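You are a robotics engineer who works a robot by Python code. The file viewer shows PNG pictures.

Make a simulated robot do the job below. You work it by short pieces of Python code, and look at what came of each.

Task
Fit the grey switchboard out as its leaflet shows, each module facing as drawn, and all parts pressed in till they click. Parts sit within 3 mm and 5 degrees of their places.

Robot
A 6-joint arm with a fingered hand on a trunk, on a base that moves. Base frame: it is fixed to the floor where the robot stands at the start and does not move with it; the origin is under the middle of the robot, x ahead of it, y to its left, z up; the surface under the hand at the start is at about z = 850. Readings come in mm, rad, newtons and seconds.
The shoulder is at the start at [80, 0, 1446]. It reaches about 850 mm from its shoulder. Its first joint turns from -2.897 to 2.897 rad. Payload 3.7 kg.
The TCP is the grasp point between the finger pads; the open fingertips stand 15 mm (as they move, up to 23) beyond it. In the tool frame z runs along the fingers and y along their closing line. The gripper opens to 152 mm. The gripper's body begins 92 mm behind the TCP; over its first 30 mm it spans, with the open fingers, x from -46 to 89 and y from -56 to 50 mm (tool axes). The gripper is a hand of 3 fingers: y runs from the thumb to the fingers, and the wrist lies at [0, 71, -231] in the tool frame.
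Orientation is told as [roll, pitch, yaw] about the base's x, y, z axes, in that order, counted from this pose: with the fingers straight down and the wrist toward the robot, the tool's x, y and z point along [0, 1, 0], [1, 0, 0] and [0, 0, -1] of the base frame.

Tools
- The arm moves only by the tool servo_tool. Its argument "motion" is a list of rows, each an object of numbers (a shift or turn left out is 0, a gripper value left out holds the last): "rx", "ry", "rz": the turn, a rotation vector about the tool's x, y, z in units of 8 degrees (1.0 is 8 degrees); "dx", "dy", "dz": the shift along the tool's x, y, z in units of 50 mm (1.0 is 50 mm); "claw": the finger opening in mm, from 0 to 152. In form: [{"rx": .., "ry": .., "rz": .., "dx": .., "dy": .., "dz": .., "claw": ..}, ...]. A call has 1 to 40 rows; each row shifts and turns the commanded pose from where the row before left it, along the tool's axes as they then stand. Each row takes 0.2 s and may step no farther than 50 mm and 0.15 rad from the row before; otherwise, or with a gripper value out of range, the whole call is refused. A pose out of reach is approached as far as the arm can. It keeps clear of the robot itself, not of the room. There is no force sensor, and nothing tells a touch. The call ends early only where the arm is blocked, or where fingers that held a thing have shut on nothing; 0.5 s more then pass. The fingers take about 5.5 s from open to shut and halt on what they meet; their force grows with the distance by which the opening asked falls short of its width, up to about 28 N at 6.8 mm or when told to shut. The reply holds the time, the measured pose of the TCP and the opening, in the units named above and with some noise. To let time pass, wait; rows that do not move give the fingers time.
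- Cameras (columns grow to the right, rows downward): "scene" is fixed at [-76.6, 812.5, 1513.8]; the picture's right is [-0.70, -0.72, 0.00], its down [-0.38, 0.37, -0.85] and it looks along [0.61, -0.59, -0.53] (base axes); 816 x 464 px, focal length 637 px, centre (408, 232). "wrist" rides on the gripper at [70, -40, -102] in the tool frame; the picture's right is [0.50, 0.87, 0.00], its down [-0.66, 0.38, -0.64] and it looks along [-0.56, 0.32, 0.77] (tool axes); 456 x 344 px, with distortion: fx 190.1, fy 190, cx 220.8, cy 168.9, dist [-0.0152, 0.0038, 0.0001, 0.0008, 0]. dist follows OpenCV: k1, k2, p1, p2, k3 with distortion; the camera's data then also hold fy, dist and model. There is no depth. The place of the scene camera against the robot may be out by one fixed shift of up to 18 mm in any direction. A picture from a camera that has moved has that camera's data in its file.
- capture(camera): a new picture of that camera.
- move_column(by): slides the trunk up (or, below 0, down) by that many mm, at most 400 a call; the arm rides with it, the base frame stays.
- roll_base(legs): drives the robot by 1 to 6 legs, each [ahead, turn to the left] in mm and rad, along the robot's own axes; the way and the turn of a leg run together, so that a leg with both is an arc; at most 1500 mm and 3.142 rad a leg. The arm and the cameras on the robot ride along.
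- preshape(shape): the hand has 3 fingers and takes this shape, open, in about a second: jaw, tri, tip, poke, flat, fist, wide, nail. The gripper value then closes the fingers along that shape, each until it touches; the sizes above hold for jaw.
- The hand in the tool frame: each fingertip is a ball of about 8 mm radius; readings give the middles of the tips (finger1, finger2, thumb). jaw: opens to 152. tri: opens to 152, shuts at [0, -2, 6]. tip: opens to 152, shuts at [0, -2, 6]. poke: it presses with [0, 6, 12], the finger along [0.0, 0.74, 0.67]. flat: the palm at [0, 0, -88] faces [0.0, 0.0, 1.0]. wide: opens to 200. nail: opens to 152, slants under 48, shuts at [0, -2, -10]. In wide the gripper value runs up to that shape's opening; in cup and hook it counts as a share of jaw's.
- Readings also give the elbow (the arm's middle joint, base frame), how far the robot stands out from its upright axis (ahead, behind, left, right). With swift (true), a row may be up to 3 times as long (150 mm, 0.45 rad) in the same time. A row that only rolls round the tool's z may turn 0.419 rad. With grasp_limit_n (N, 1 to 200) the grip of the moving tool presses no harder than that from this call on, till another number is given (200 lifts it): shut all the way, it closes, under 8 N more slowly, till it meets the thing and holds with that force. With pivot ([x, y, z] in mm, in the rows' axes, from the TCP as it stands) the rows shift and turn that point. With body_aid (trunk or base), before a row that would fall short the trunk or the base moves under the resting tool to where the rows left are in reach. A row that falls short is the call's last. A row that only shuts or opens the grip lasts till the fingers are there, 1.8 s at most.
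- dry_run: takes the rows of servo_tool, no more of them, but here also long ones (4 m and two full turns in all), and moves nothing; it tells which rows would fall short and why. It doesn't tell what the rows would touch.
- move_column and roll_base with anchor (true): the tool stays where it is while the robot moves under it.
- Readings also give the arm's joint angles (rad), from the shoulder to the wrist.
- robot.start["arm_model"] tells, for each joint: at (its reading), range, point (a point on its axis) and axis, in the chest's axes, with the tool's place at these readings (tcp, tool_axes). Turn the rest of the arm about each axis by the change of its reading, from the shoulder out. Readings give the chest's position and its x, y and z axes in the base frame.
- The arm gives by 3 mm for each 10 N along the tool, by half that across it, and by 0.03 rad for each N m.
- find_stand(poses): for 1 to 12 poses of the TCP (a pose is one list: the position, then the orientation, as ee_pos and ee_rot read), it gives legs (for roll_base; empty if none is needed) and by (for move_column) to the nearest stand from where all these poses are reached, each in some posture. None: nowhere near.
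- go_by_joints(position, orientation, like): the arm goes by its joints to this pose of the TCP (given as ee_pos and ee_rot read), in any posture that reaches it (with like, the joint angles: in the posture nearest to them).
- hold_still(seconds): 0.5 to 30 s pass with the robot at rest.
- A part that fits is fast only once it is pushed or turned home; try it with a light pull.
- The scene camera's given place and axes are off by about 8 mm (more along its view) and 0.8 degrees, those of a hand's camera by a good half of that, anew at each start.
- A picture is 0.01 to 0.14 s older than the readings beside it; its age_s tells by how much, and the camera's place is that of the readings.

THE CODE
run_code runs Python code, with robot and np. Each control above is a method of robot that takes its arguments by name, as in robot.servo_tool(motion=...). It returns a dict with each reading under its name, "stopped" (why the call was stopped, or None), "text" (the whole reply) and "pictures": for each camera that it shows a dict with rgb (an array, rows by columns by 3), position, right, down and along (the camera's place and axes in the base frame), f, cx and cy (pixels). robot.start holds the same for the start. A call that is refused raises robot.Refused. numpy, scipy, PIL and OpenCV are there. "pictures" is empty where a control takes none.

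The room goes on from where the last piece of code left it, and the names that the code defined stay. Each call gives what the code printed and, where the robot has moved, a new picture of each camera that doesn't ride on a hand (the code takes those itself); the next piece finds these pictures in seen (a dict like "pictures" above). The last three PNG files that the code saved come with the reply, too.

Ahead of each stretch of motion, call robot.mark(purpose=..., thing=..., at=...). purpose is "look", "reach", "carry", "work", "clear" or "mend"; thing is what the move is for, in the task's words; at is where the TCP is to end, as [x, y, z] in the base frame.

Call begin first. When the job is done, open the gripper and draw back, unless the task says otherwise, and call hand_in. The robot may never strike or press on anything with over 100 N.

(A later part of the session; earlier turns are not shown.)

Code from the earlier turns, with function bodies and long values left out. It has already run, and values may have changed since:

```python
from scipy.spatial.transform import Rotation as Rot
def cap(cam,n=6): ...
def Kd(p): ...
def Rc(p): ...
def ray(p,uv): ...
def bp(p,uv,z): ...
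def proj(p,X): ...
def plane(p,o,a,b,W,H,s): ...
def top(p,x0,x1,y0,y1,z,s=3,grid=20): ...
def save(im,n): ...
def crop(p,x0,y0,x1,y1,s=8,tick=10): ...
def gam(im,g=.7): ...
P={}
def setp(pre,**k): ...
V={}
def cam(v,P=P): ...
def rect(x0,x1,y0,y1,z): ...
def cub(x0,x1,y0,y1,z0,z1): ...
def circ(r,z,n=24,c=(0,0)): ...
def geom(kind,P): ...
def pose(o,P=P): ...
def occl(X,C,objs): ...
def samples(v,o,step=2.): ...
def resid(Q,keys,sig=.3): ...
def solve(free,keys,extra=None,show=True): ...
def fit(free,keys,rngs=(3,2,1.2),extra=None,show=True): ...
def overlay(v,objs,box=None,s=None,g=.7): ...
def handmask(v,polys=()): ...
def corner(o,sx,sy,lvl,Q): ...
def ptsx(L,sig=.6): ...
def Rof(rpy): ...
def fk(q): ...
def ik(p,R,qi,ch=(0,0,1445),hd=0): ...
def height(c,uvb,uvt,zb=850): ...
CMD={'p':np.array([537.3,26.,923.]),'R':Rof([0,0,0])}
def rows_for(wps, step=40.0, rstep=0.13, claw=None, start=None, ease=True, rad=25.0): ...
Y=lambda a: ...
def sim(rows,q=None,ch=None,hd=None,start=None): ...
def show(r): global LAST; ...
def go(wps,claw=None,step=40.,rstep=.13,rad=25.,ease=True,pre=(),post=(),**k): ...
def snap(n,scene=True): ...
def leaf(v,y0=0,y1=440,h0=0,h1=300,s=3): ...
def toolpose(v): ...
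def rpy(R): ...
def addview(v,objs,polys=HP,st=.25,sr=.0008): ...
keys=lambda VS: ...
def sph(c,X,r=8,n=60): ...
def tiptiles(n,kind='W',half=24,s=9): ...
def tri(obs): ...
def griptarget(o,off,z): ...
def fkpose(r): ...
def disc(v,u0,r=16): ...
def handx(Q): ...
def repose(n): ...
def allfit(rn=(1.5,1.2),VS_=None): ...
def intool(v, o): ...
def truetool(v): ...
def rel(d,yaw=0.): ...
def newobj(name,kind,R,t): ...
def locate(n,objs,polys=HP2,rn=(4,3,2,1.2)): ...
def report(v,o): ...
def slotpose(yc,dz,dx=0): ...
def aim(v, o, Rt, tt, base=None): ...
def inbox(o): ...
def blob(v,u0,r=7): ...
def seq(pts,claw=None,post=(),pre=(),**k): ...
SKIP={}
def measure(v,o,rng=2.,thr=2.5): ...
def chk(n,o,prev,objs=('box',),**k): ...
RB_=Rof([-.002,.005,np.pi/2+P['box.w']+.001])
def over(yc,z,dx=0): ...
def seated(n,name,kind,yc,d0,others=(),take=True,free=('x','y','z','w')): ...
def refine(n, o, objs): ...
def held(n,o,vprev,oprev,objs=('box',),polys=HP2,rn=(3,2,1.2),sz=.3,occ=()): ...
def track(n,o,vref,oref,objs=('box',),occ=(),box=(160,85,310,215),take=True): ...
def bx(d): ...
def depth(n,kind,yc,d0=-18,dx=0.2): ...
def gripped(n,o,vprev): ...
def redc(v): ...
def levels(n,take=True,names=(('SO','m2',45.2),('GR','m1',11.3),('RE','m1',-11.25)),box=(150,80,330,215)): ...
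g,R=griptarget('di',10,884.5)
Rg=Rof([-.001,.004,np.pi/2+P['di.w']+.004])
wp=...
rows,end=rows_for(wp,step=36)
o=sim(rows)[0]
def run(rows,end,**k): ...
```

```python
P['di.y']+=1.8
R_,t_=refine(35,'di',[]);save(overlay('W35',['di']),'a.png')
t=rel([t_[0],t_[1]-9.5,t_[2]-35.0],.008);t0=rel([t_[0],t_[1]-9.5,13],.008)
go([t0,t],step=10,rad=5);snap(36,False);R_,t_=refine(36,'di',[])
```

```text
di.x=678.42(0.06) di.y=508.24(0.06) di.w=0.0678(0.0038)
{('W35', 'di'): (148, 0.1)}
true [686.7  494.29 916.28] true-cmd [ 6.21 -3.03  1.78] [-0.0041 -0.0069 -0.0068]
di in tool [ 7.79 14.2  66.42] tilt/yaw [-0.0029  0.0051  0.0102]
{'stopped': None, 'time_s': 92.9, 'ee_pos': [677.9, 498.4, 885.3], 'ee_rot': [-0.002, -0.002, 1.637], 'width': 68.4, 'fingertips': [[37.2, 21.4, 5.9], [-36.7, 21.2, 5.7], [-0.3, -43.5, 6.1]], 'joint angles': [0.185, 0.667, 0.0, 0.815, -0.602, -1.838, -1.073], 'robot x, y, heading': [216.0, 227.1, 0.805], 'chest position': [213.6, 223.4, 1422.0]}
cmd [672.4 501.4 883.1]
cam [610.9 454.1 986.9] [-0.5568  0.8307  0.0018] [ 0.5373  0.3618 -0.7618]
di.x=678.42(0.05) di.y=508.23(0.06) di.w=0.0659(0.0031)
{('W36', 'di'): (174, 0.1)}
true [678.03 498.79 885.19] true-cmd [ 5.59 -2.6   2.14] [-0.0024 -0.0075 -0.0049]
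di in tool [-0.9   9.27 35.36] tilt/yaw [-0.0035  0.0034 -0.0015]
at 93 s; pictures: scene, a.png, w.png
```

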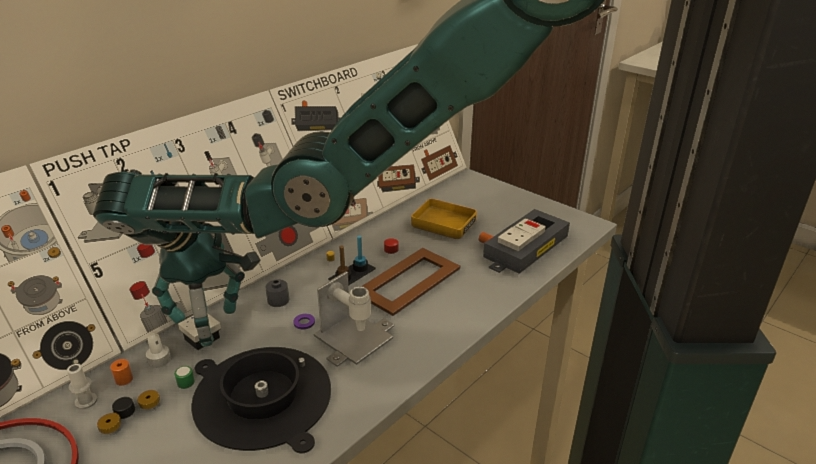

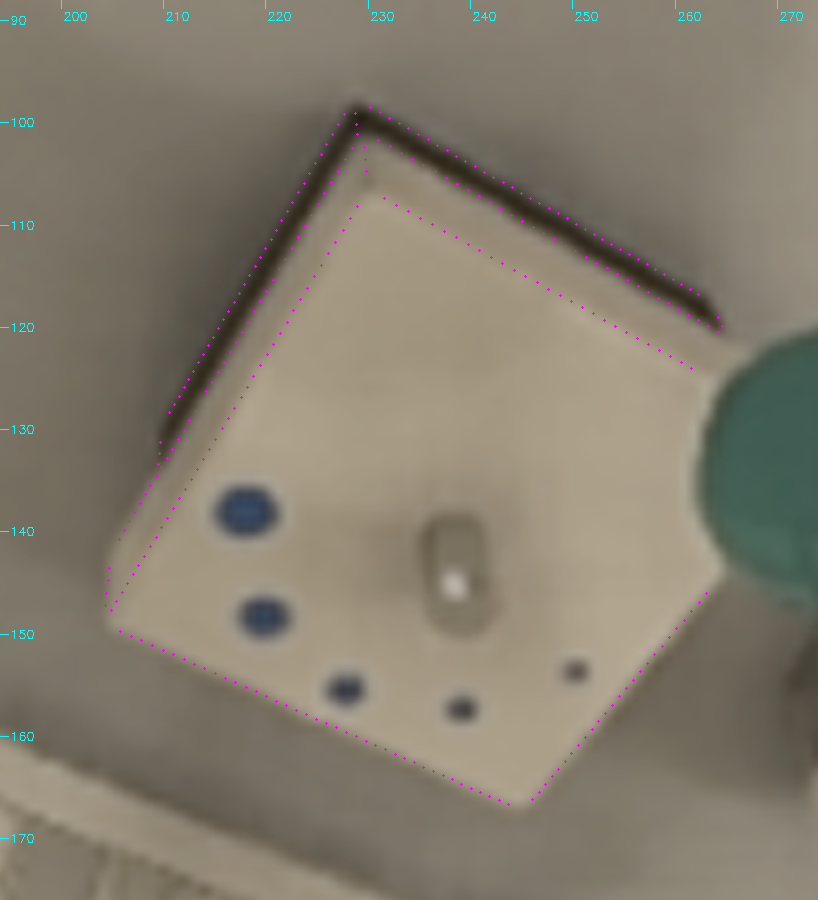

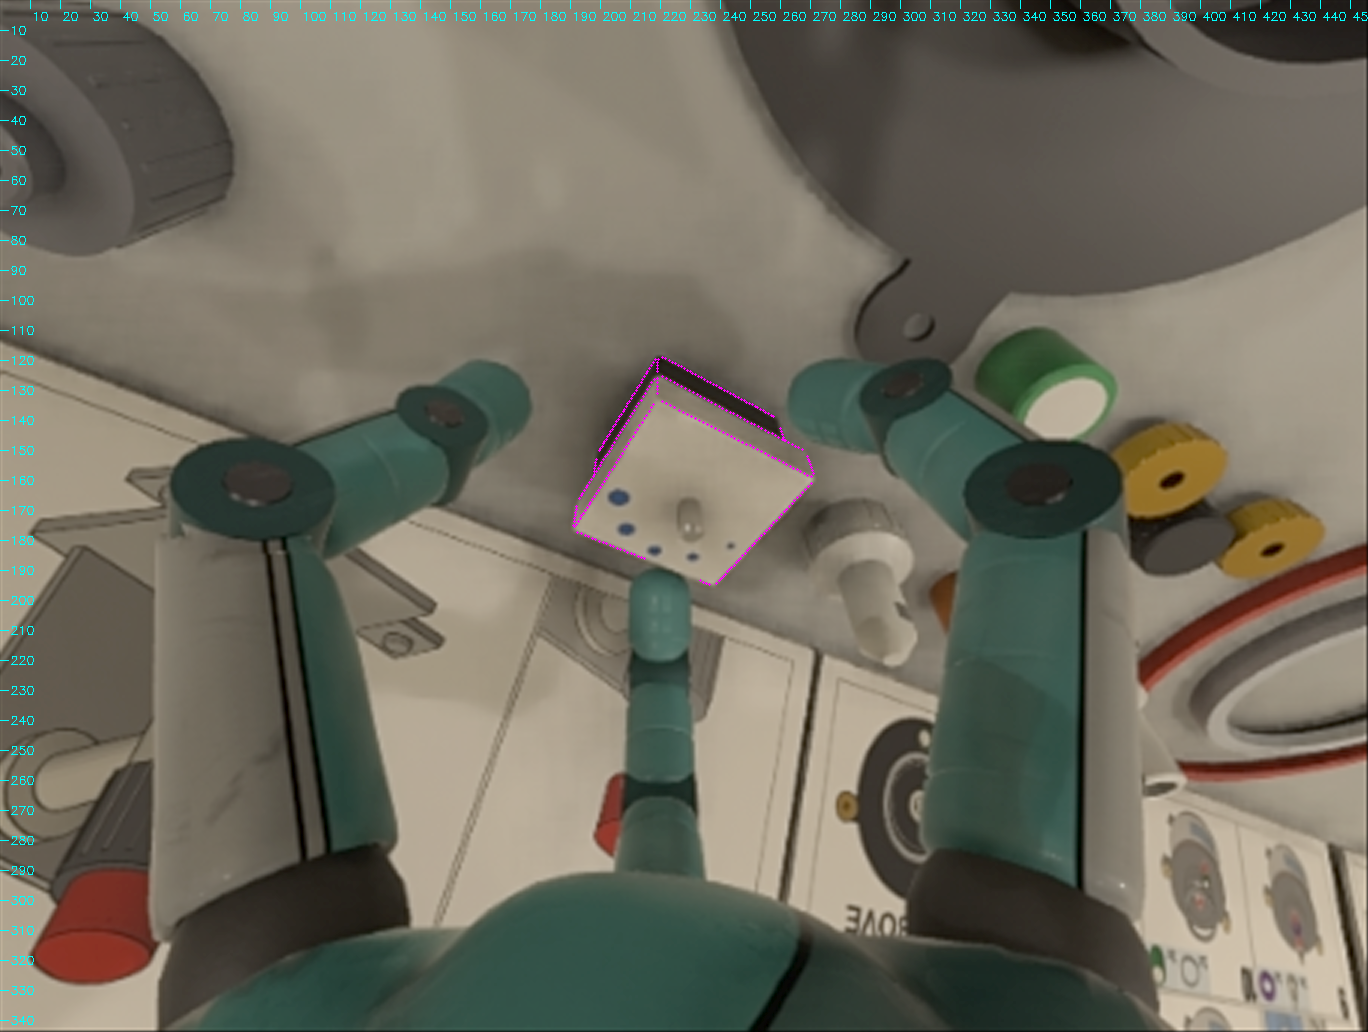

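```python
r=robot.servo_tool(motion=[{'claw':0},{}],grasp_limit_n=7);show(r);snap(37,False);gripped(37,'di','W36')
def aim2(v,o,Rt,tt,bp_=(1.2,-.6,-.9),br=(.001,-.004,-.0045)):
    Ro,to=intool(v,o);Rn=Rt@Ro.T;pn=tt-Rn@to;return pn-bp_,Rof(rpy(Rn)-br)
t=aim2('W37','di37',*slotpose(-45.2,15));print(t[0],rpy(t[1]))
p=CMD['p'].copy()
wp=[(p+[0,-3,46],Y(1.63+.12)),((668,395,964),Y(1.63+.45)),((622,215,984),Y(1.63+.32)),(t[0]+[4,8,20],t[1]),t]
rows,end=rows_for(wp,step=32);o=sim(rows)[0];print([x[2] for x in o]);print(robot.dry_run(motion=rows)['text'][:80])
```

```text
{'stopped': None, 'time_s': 95.6, 'ee_pos': [678.0, 498.4, 885.3], 'ee_rot': [-0.002, -0.002, 1.637], 'width': 37.8, 'fingertips': [[27.1, 16.2, 5.8], [-29.5, 16.7, 6.2], [0.0, -17.0, 4.7]], 'joint angles': [0.185, 0.665, 0.0, 0.817, -0.602, -1.838, -1.073], 'robot x, y, heading': [216.0, 227.1, 0.805], 'chest position': [213.7, 223.4, 1422.0]}
cam [610.9 454.1 986.8] [-0.5566  0.8308  0.0017] [ 0.5375  0.3617 -0.7617]
di37.x=678.35(0.17) di37.y=509.59(0.18) di37.z=850.53(0.20) di37.r=-0.0368(0.0052) di37.p=-0.0004(0.0042) di37.w=0.0775(0.0043)
{('W37', 'di37'): (104, 0.1)}
di37 in tool [-0.93 10.64 34.7 ] tilt/yaw [-0.0402  0.0031  0.0102]
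[ 492.15793433 -121.44451648  930.92551974] [-0.00364607 -0.03627592  1.63393487]
[-1.89, -1.96, -1.95, -1.92, -1.89, -1.87, -1.87, -1.87, -1.86, -1.85, -1.83, -1.8, -1.77, -1.74, -1.7, -1.66, -1.62, -1.59, -1.55, -1.51, -1.48, -1.43, -1.37, -1.32]
every row is in reach
fingertips at the last pose, as now bent (base frame): [[4
at 96 s; pictures: scene, w.png
```

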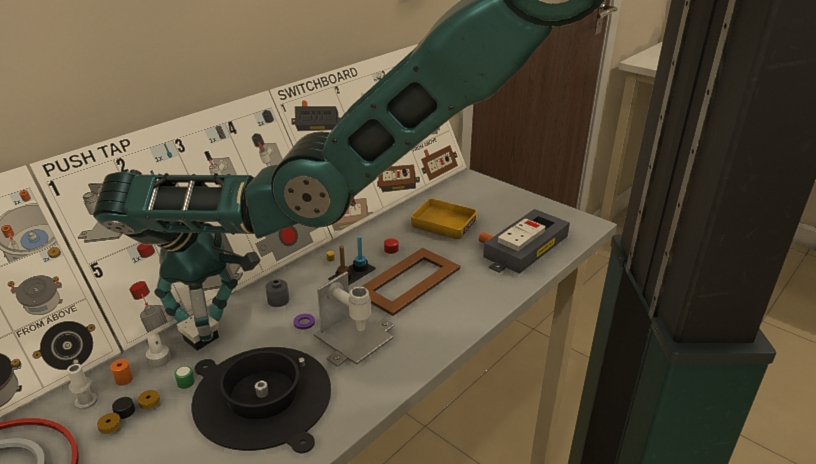

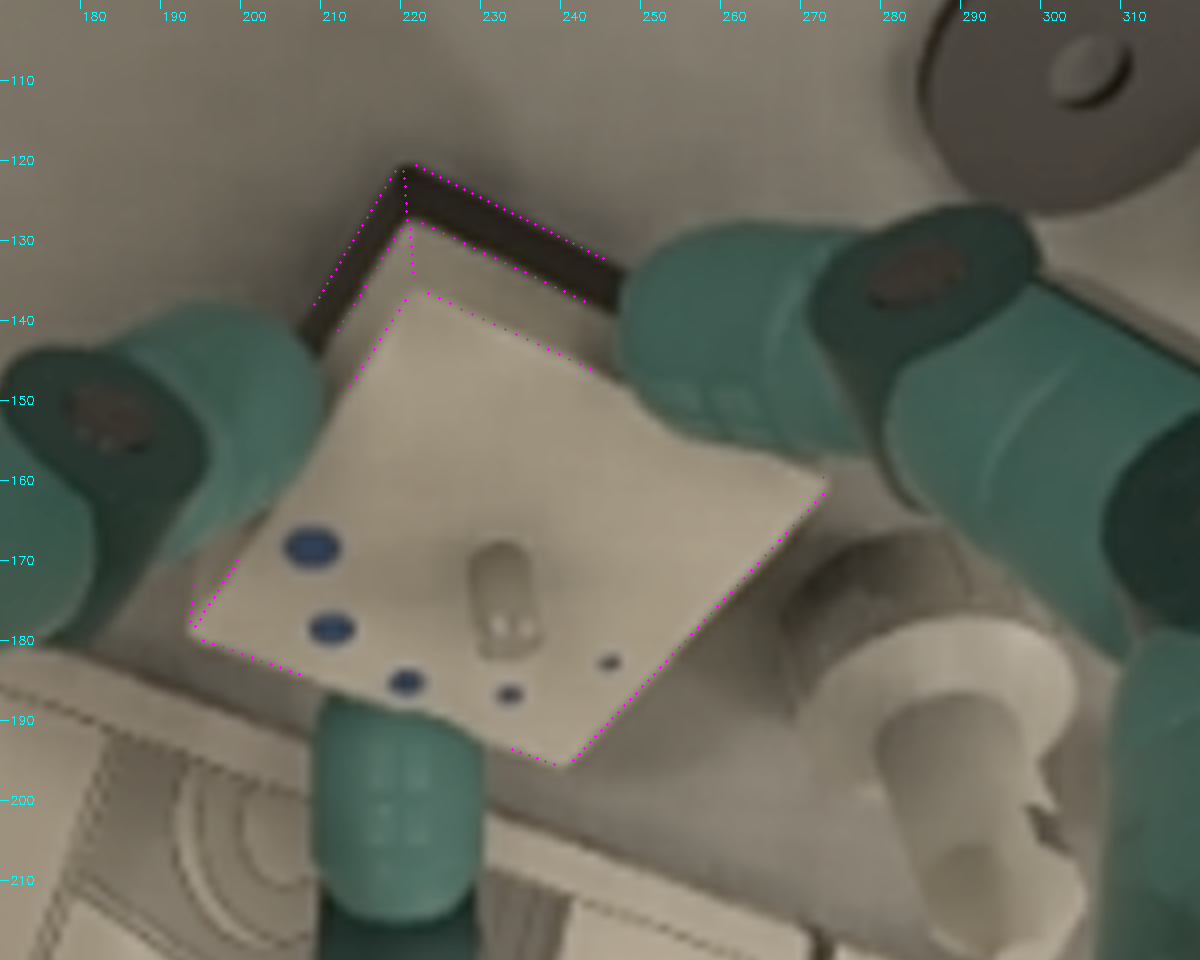

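```python
t=aim2('W37','di37',*slotpose(-45.4,6));t15=aim2('W37','di37',*slotpose(-45.6,34))
wp=[(p+[0,-3,46],Y(1.63+.14)),((668,395,964),Y(1.63+.45)),((622,215,984),Y(1.63+.32)),t15,t]
rows,end=rows_for(wp[:-1]+[(t[0]+[0,0,12],t[1])],step=32);r2,end=rows_for([t],step=6,start=end)
robot.mark(purpose='carry',thing='dimmer module',at=(t[0]-[0,0,25]).round(1).tolist())
run(rows+r2,end);snap(38,False);held(38,'di38','W37','di37',occ=['SO','GR','RE'])
print([[blob(v,u,5) for u in((209,168),(234,187))] for v in('W37','W38')])
```

```text
{'stopped': None, 'time_s': 101.5, 'ee_pos': [494.3, -123.5, 920.5], 'ee_rot': [-0.002, -0.044, 1.632], 'width': 36.3, 'fingertips': [[27.1, 16.2, 5.8], [-29.5, 16.7, 6.2], [0.0, -17.0, 4.7]], 'joint angles': [1.808, 0.342, 0.0, 1.529, -0.311, -1.293, -2.635], 'robot x, y, heading': [216.0, 227.1, 0.805], 'chest position': [213.8, 223.3, 1422.0]}
cmd [ 492.2 -121.6  921.9] []
cam [ 425.3 -171.9 1021.9] [-0.5535  0.8322  0.0342] [ 0.5367  0.3878 -0.7493]
unchanged grip:
di38 in box (bottom centre, z over top) [ -0.36 -45.89   7.04] [ 0.0032 -0.0006  0.0027]
di38.x=493.59(0.25) di38.y=-110.06(0.21) di38.z=887.82(0.21) di38.r=0.0320(0.0055) di38.p=-0.0112(0.0056) di38.w=0.0736(0.0051)
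{('W38', 'di38'): (99, 0.11)}
di38 in tool [-1.19 11.25 34.73] tilt/yaw [-0.0114 -0.0074  0.0127]
di38 in box (bottom centre, z over top) [ -0.09 -45.28   7.04] [ 0.032  -0.0112  0.0048]
true [ 493.07 -122.87  922.03] true-cmd [ 0.9  -1.22  0.1 ] [ 0.0004 -0.0072 -0.0018]
[[array([208.83, 168.26]), array([233.15, 186.01])], [array([208.46, 167.68]), array([233.08, 186.53])]]
at 101 s; pictures: scene, w.png
```

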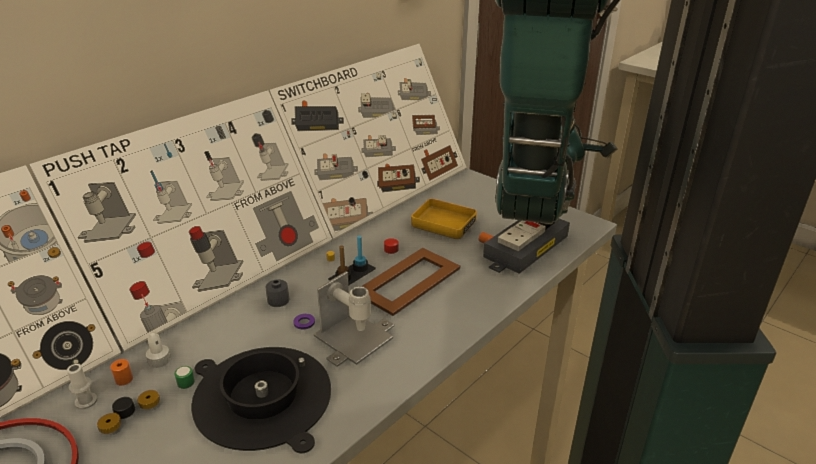

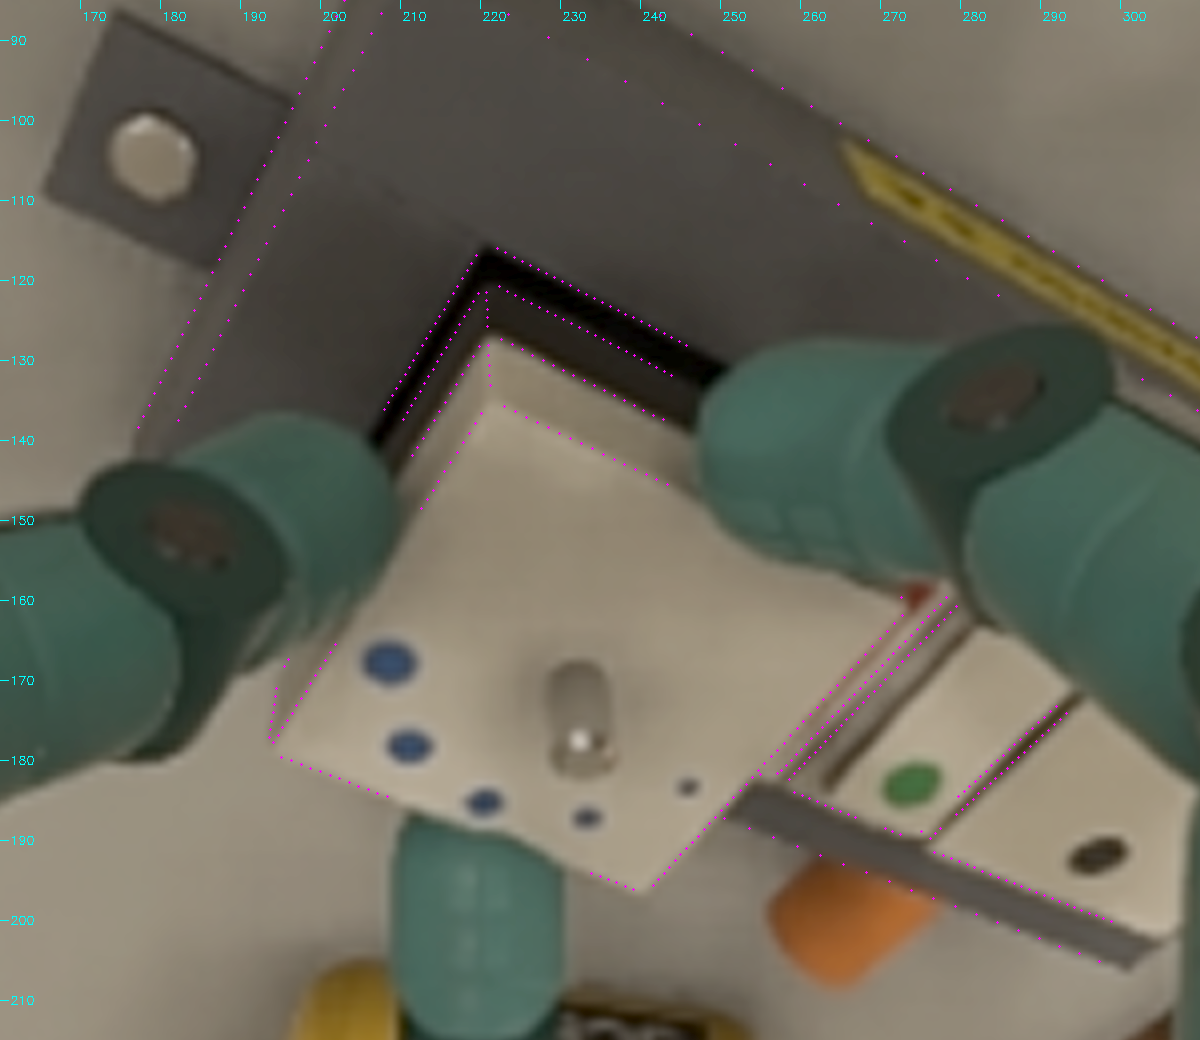

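```python
Rt,tt=slotpose(-44.7,1.0,-.1);t=aim('W38','di38',Rt@Rot.from_euler('xy',[.008,-.006]).as_matrix(),tt)
seq([(*t,2.2)]);track(39,'di39','W38','di38',occ=['SO','GR','RE'])
```

```text
{'stopped': None, 'time_s': 102.6, 'ee_pos': [494.1, -122.3, 916.6], 'ee_rot': [0.004, -0.016, 1.627], 'width': 37.8, 'fingertips': [[27.1, 16.2, 5.8], [-29.5, 16.7, 6.2], [0.6, -18.2, 5.0]], 'joint angles': [1.792, 0.321, 0.0, 1.531, -0.344, -1.258, -2.608], 'robot x, y, heading': [216.0, 227.1, 0.805], 'chest position': [213.8, 223.2, 1422.0]}
cmd [ 492.2 -120.3  916.2]
cam [ 427.  -167.7 1016.8] [-0.5472  0.8369  0.0137] [ 0.5366  0.3634 -0.7616]
di39 in box (bottom centre, z over top) [  0.46 -45.09   0.71] [ 0.0037 -0.0047 -0.0003]
true [ 493.69 -121.65  916.05] true-cmd [ 1.51 -1.38 -0.13] [ 0.0017 -0.0028 -0.0021]
at 103 s; pictures: scene, w.png
```

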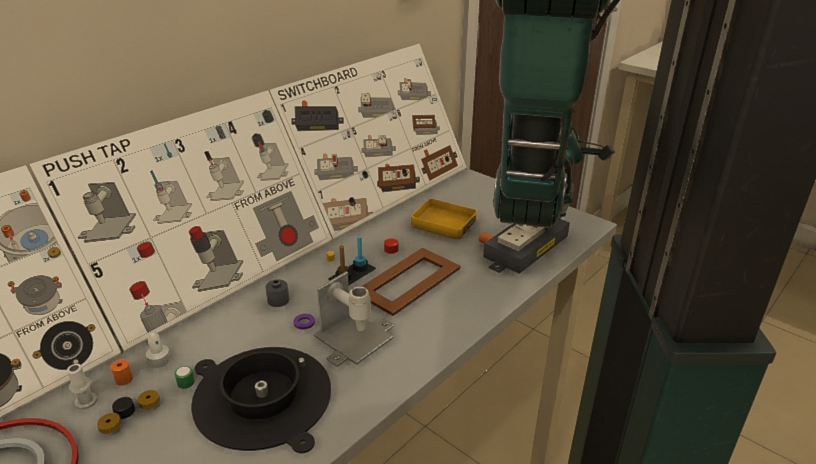

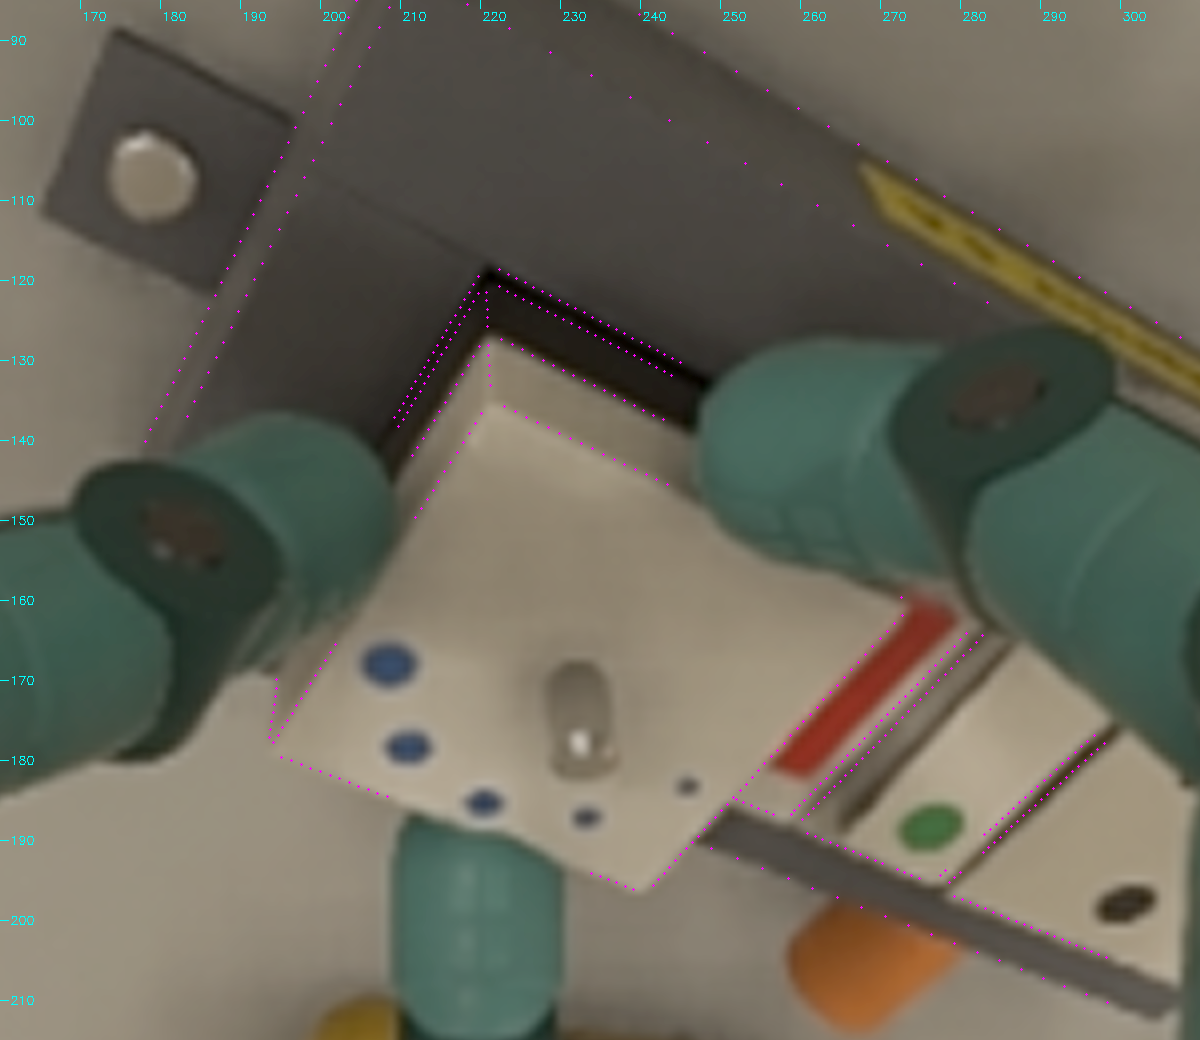

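```python
seq([(bx([-.5,.1,-.5]),None,2),(bx([-.6,.1,-3]),None,1.5),(bx([-.6,.2,-13]),None,2.5)]);track(40,'di40','W38','di38',occ=['SO','GR','RE']);print([blob('W40',u,5) for u in((209,168),(234,187))])
```

```text
{'stopped': None, 'time_s': 104.7, 'ee_pos': [493.8, -121.8, 903.9], 'ee_rot': [0.002, -0.016, 1.627], 'width': 37.8, 'fingertips': [[27.1, 16.2, 5.8], [-29.7, 17.4, 4.2], [-0.2, -17.2, 5.3]], 'joint angles': [1.792, 0.318, 0.0, 1.492, -0.346, -1.218, -2.595], 'robot x, y, heading': [216.0, 227.1, 0.805], 'chest position': [212.9, 222.0, 1421.0]}
cmd [ 491.6 -120.1  903.2]
cam [ 427.7 -167.3 1006.1] [-0.5482  0.8362  0.0169] [ 0.5349  0.366  -0.7615]
di40 in box (bottom centre, z over top) [  0.26 -44.43 -11.08] [ 0.005  -0.0055  0.0011]
true [ 493.44 -121.05  904.24] true-cmd [ 1.87 -0.94  1.07] [ 0.0009 -0.0042 -0.0006]
[array([208.37, 168.55]), array([233.61, 184.52])]
at 105 s; pictures: scene, w.png
```

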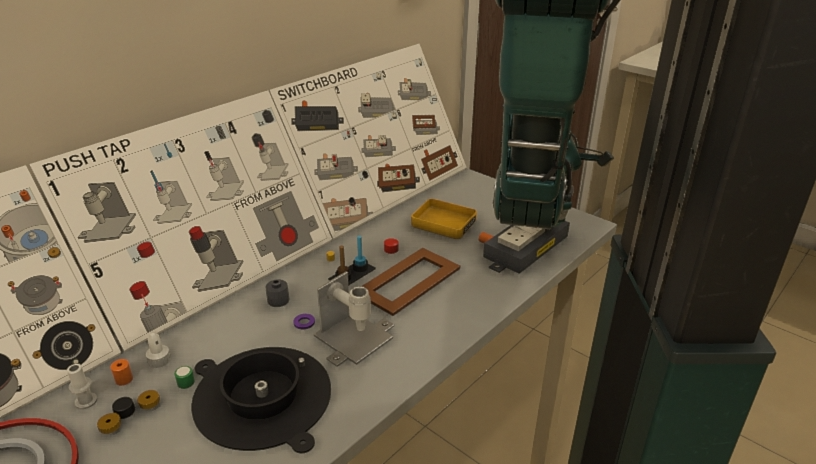

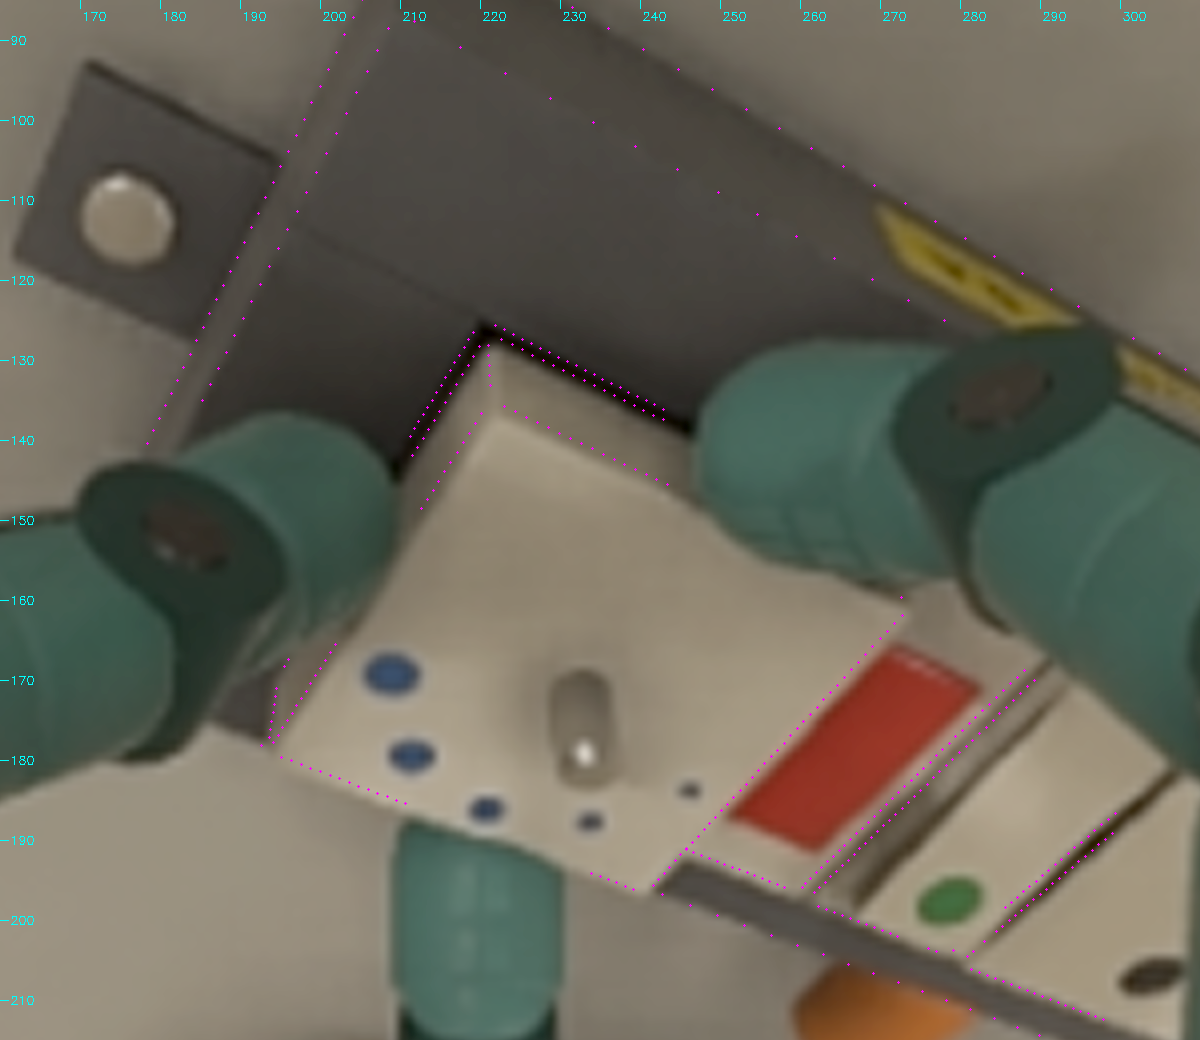

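```python
SKIP['di40']=list(range(12,24));fit(['di40.'],[('W40','di40')],(2,1.5,1.2));inbox('di40');report('W40','di40');save(overlay('W40',['di40']),'a.png')
```

```text
di40.x=493.52(0.38) di40.y=-109.74(0.35) di40.z=870.92(0.38) di40.r=-0.0192(0.0073) di40.p=0.0077(0.0067) di40.w=0.0662(0.0041)
{('W40', 'di40'): (89, 0.1)}
di40 in box (bottom centre, z over top) [ -0.13 -44.95  -9.86] [-0.0192  0.0077 -0.0026]
di40 in tool [-0.8  10.74 33.5 ] tilt/yaw [-0.0355  0.0058  0.0088]
at 105 s; pictures: a.png
```

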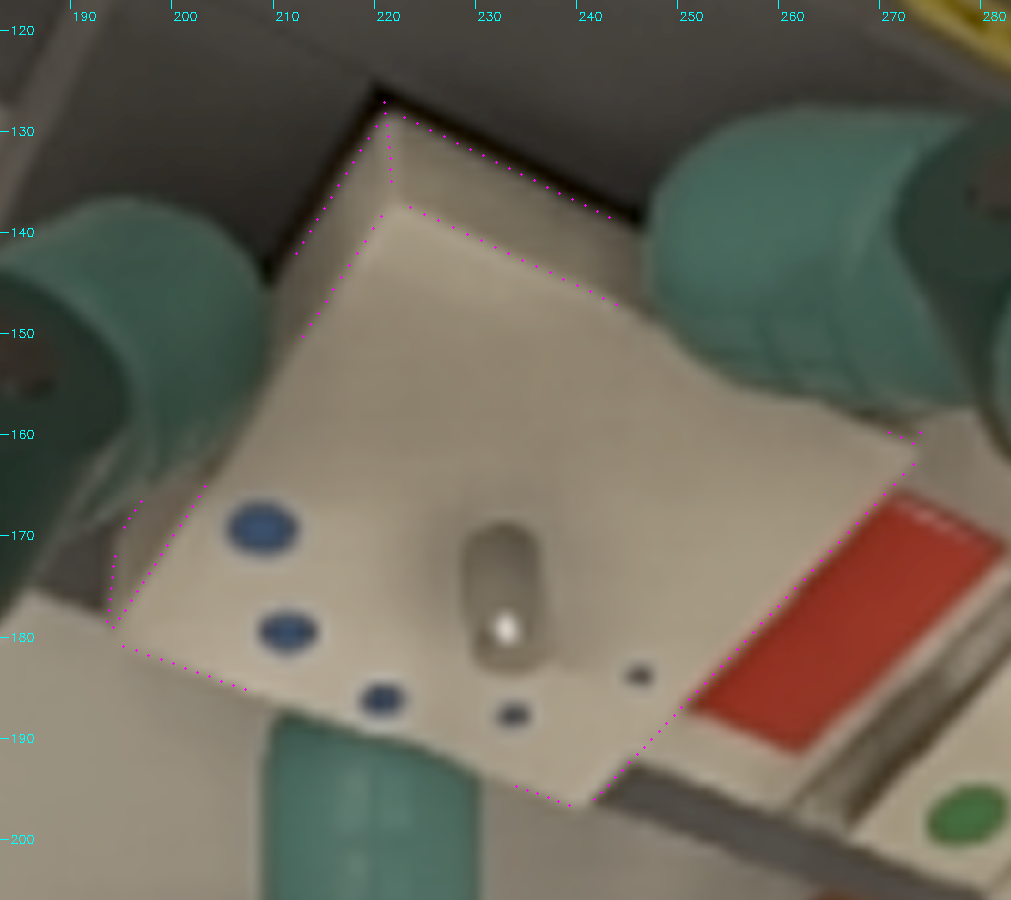

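```python
robot.mark(purpose='work',thing='dimmer module',at=bx([0,0,-8]).round(1).tolist())
seq([(bx([0,-.2,-13]),None,2.5)],grasp_limit_n=16);track(41,'di41','W40','di40',occ=['SO','GR','RE']);save(depth(41,'m2',-45,-16.5),'a.png')
p=CMD['p'].copy()
seq([(p+[0,0,7],None,4)],post=[{'claw':62}],grasp_limit_n=200)
robot.mark(purpose='work',thing='dimmer module',at=over(-42.5,909).round(1).tolist())
seq([(p+[0,0,26],None,10),(over(-42.5,922,-1),RB_,10),(over(-42.5,921,-1),None,10,22),(over(-42.5,918,-1),None,1)])
NM=(('SO','m2',45.2),('GR','m1',11.3),('RE','m1',-11.25),('DI','m2',-45))
save(levels(42,names=NM),'w.png')
```

```text
{'stopped': None, 'time_s': 106.4, 'ee_pos': [492.7, -122.5, 896.3], 'ee_rot': [-0.001, -0.014, 1.627], 'width': 37.9, 'fingertips': [[26.9, 15.6, 3.8], [-29.4, 17.5, 5.0], [-0.2, -14.7, 4.7]], 'joint angles': [1.796, 0.318, 0.0, 1.459, -0.347, -1.183, -2.585], 'robot x, y, heading': [216.0, 227.1, 0.805], 'chest position': [212.2, 222.9, 1421.4]}
cmd [ 491.6 -120.3  890.2]
cam [ 426.6 -167.4  997.9] [-0.5486  0.836   0.0108] [ 0.5382  0.3629 -0.7608]
di41 in box (bottom centre, z over top) [ -0.26 -45.99 -17.83] [-0.0225  0.004  -0.0024]
true [ 493.26 -121.99  896.31] true-cmd [ 1.68 -1.68  6.13] [-0.0029 -0.0009 -0.0004]
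centred in bay: tmp in box (bottom centre, z over top) [  0.2  -45.   -16.84] [0. 0. 0.]
tmp in box (bottom centre, z over top) [  0.23 -44.56 -17.26] [0. 0. 0.]
{'stopped': None, 'time_s': 111.5, 'ee_pos': [492.9, -122.6, 897.7], 'ee_rot': [0.004, -0.018, 1.624], 'width': 62.4, 'fingertips': [[35.6, 20.2, 6.4], [-31.1, 18.0, 5.3], [0.1, -38.8, 5.5]], 'joint angles': [1.791, 0.318, 0.0, 1.466, -0.353, -1.199, -2.583], 'robot x, y, heading': [215.9, 227.0, 0.805], 'chest position': [213.0, 223.0, 1422.3]}
cmd [ 491.6 -120.3  897.2]
{'stopped': None, 'time_s': 113.6, 'ee_pos': [493.6, -107.2, 918.5], 'ee_rot': [-0.003, 0.0, 1.636], 'width': 24.3, 'fingertips': [[13.2, 6.7, 3.5], [-12.2, 7.4, 3.4], [-0.9, -16.8, 3.4]], 'joint angles': [1.77, 0.274, 0.0, 1.609, -0.354, -1.274, -2.602], 'robot x, y, heading': [216.0, 227.1, 0.805], 'chest position': [213.4, 222.5, 1422.3]}
cmd [ 492.  -106.4  918.9]
cam [ 425.9 -151.2 1021.3] [-0.5541  0.8324 -0.0009] [ 0.5357  0.3556 -0.7658]
10 SO in box (bottom centre, z over top) [  0.2   45.2  -18.23] [0. 0. 0.]
7 GR in box (bottom centre, z over top) [  0.2   11.3  -19.12] [0. 0. 0.]
10 RE in box (bottom centre, z over top) [  0.2  -11.25 -19.2 ] [0. 0. 0.]
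53 DI in box (bottom centre, z over top) [  0.2 -45.  -19.3] [0. 0. 0.]
true [ 493.49 -107.3   918.92] true-cmd [ 1.5  -0.94  0.02]
at 114 s; pictures: scene, a.png, w.png
```

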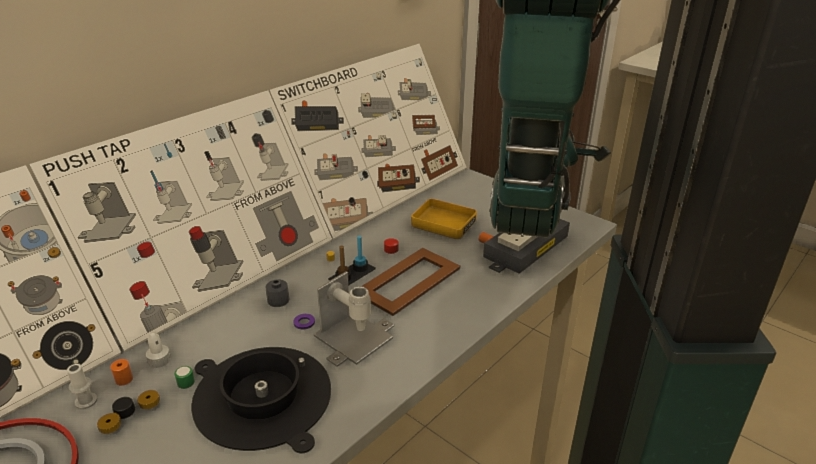

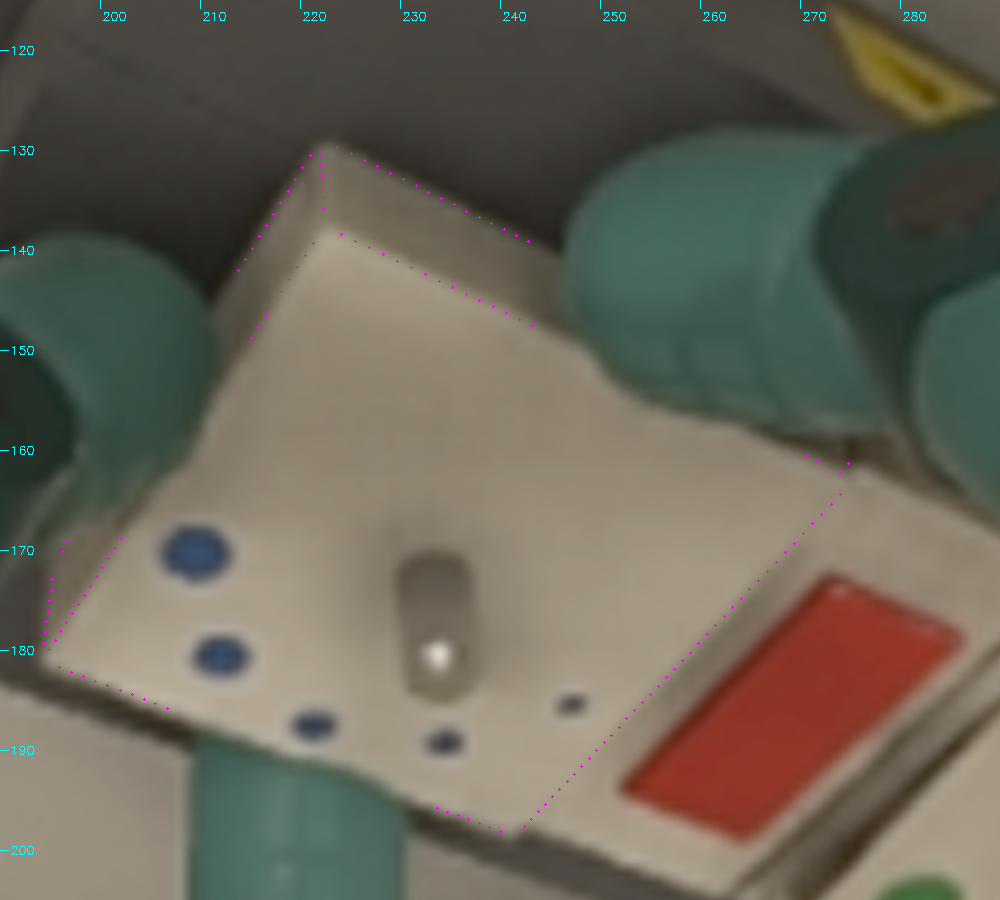

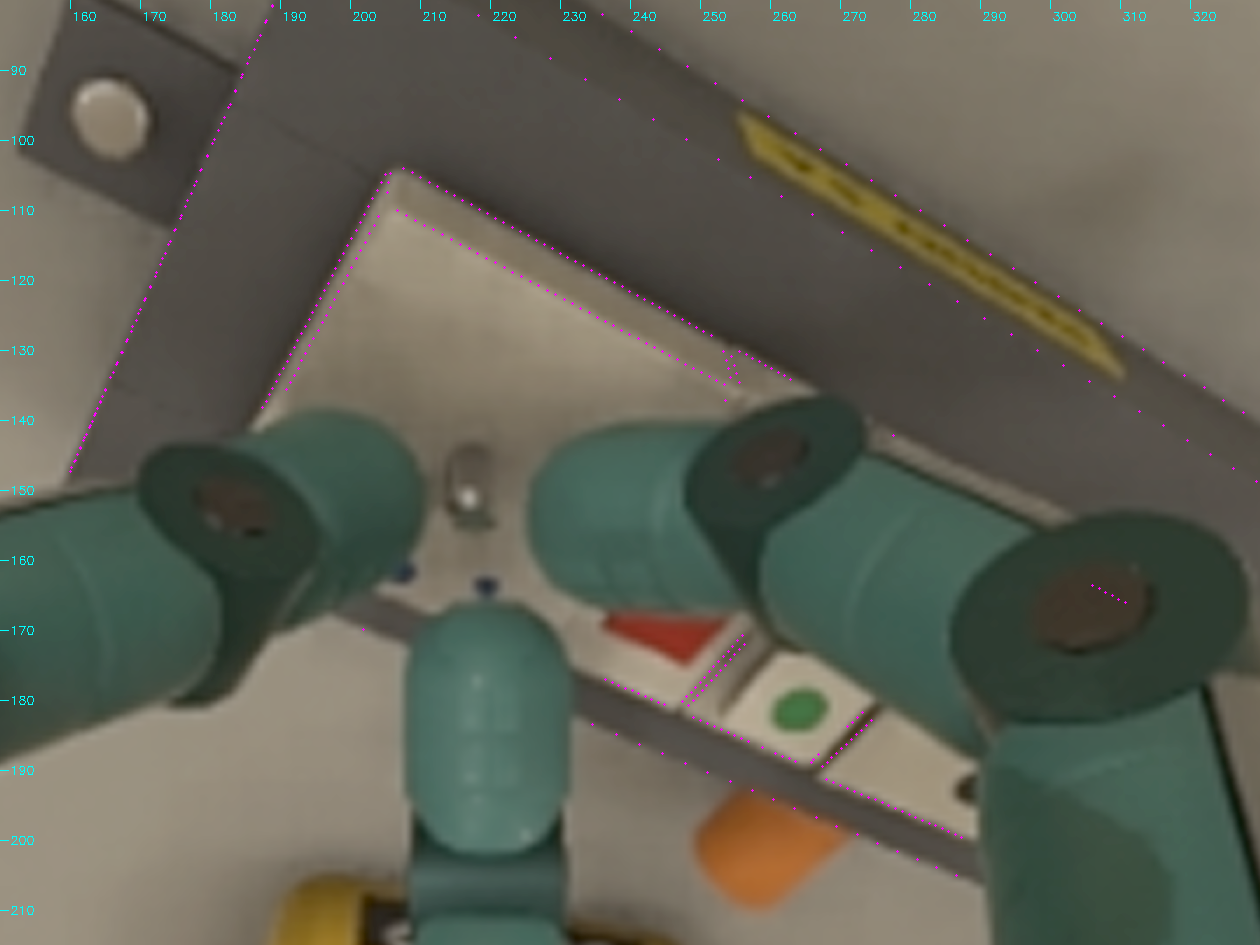

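```python
seq([(over(-42.5,911,-1),None,2.5),(over(-42.5,897,-.6),None,2.5)]);save(levels(43,names=NM),'a.png')
robot.mark(purpose='work',thing='dimmer module',at=over(-54,898).round(1).tolist())
seq([(over(-43,915,-1),None,9),(over(-45,917,-1),None,10,64),(over(-46,917,-1),None,1),(over(-54,913,-1),None,4),(over(-54,898,-1),None,6)],post=[{'claw':0}],grasp_limit_n=16)
save(levels(44,names=NM),'b.png')
seq([(CMD['p']+[0,0,5],None,1.5)]);save(levels(45,names=NM),'w.png')
```

```text
{'stopped': None, 'time_s': 115.9, 'ee_pos': [492.8, -109.4, 909.1], 'ee_rot': [-0.007, 0.008, 1.635], 'width': 23.0, 'fingertips': [[16.2, 8.8, 5.4], [-16.9, 9.9, 6.3], [0.0, -19.3, 5.9]], 'joint angles': [1.772, 0.278, 0.0, 1.559, -0.358, -1.225, -2.585], 'robot x, y, heading': [216.0, 227.1, 0.805], 'chest position': [210.4, 226.6, 1422.2]}
cmd [ 492.4 -106.3  897.9]
cam [ 427.  -152.  1011.3] [-0.5548  0.8319 -0.0105] [ 0.5412  0.3514 -0.764 ]
11 SO in box (bottom centre, z over top) [  0.2   45.2  -18.23] [0. 0. 0.]
7 GR in box (bottom centre, z over top) [  0.2  11.3 -19. ] [0. 0. 0.]
8 RE in box (bottom centre, z over top) [  0.2  -11.25 -18.98] [0. 0. 0.]
23 DI in box (bottom centre, z over top) [  0.2 -45.  -20.4] [0. 0. 0.]
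true [ 494.38 -108.66  909.22] true-cmd [ 1.99 -2.33 11.32]
{'stopped': None, 'time_s': 120.4, 'ee_pos': [495.6, -121.9, 898.0], 'ee_rot': [-0.001, 0.001, 1.635], 'width': 35.8, 'fingertips': [[29.8, 16.2, 6.6], [-26.8, 15.4, 5.4], [0.1, -17.1, 4.9]], 'joint angles': [1.785, 0.298, 0.0, 1.494, -0.356, -1.185, -2.583], 'robot x, y, heading': [216.0, 227.1, 0.805], 'chest position': [214.4, 221.5, 1420.8]}
cmd [ 492.8 -117.8  898.9]
cam [ 429.1 -164.1 1000.7] [-0.5543  0.8323 -0.0015] [ 0.5357  0.3554 -0.7661]
8 SO in box (bottom centre, z over top) [  0.2   45.2  -18.16] [0. 0. 0.]
9 GR in box (bottom centre, z over top) [  0.2  11.3 -19. ] [0. 0. 0.]
15 RE in box (bottom centre, z over top) [  0.2  -11.25 -19.09] [0. 0. 0.]
23 DI in box (bottom centre, z over top) [  0.2  -45.   -19.74] [0. 0. 0.]
true [ 495.12 -120.21  898.39] true-cmd [ 2.34 -2.38 -0.51]
{'stopped': None, 'time_s': 121.5, 'ee_pos': [494.0, -120.8, 900.5], 'ee_rot': [0.0, 0.0, 1.635], 'width': 35.7, 'fingertips': [[29.8, 16.2, 6.6], [-26.8, 15.4, 5.4], [0.1, -17.1, 4.9]], 'joint angles': [1.785, 0.298, 0.0, 1.501, -0.354, -1.192, -2.587], 'robot x, y, heading': [216.0, 227.1, 0.805], 'chest position': [214.3, 222.0, 1421.8]}
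cmd [ 492.8 -117.8  903.9]
cam [ 427.9 -165.3 1000.6] [-5.547e-01  8.320e-01  2.000e-04] [ 0.5354  0.3571 -0.7653]
9 SO in box (bottom centre, z over top) [  0.2   45.2  -18.22] [0. 0. 0.]
8 GR in box (bottom centre, z over top) [  0.2   11.3  -18.91] [0. 0. 0.]
13 RE in box (bottom centre, z over top) [  0.2  -11.25 -19.06] [0. 0. 0.]
37 DI in box (bottom centre, z over top) [  0.2  -45.   -18.96] [0. 0. 0.]
true [ 495.01 -119.8   899.37] true-cmd [ 2.23 -1.97 -4.53]
at 122 s; pictures: scene, a.png, b.png, w.png
```

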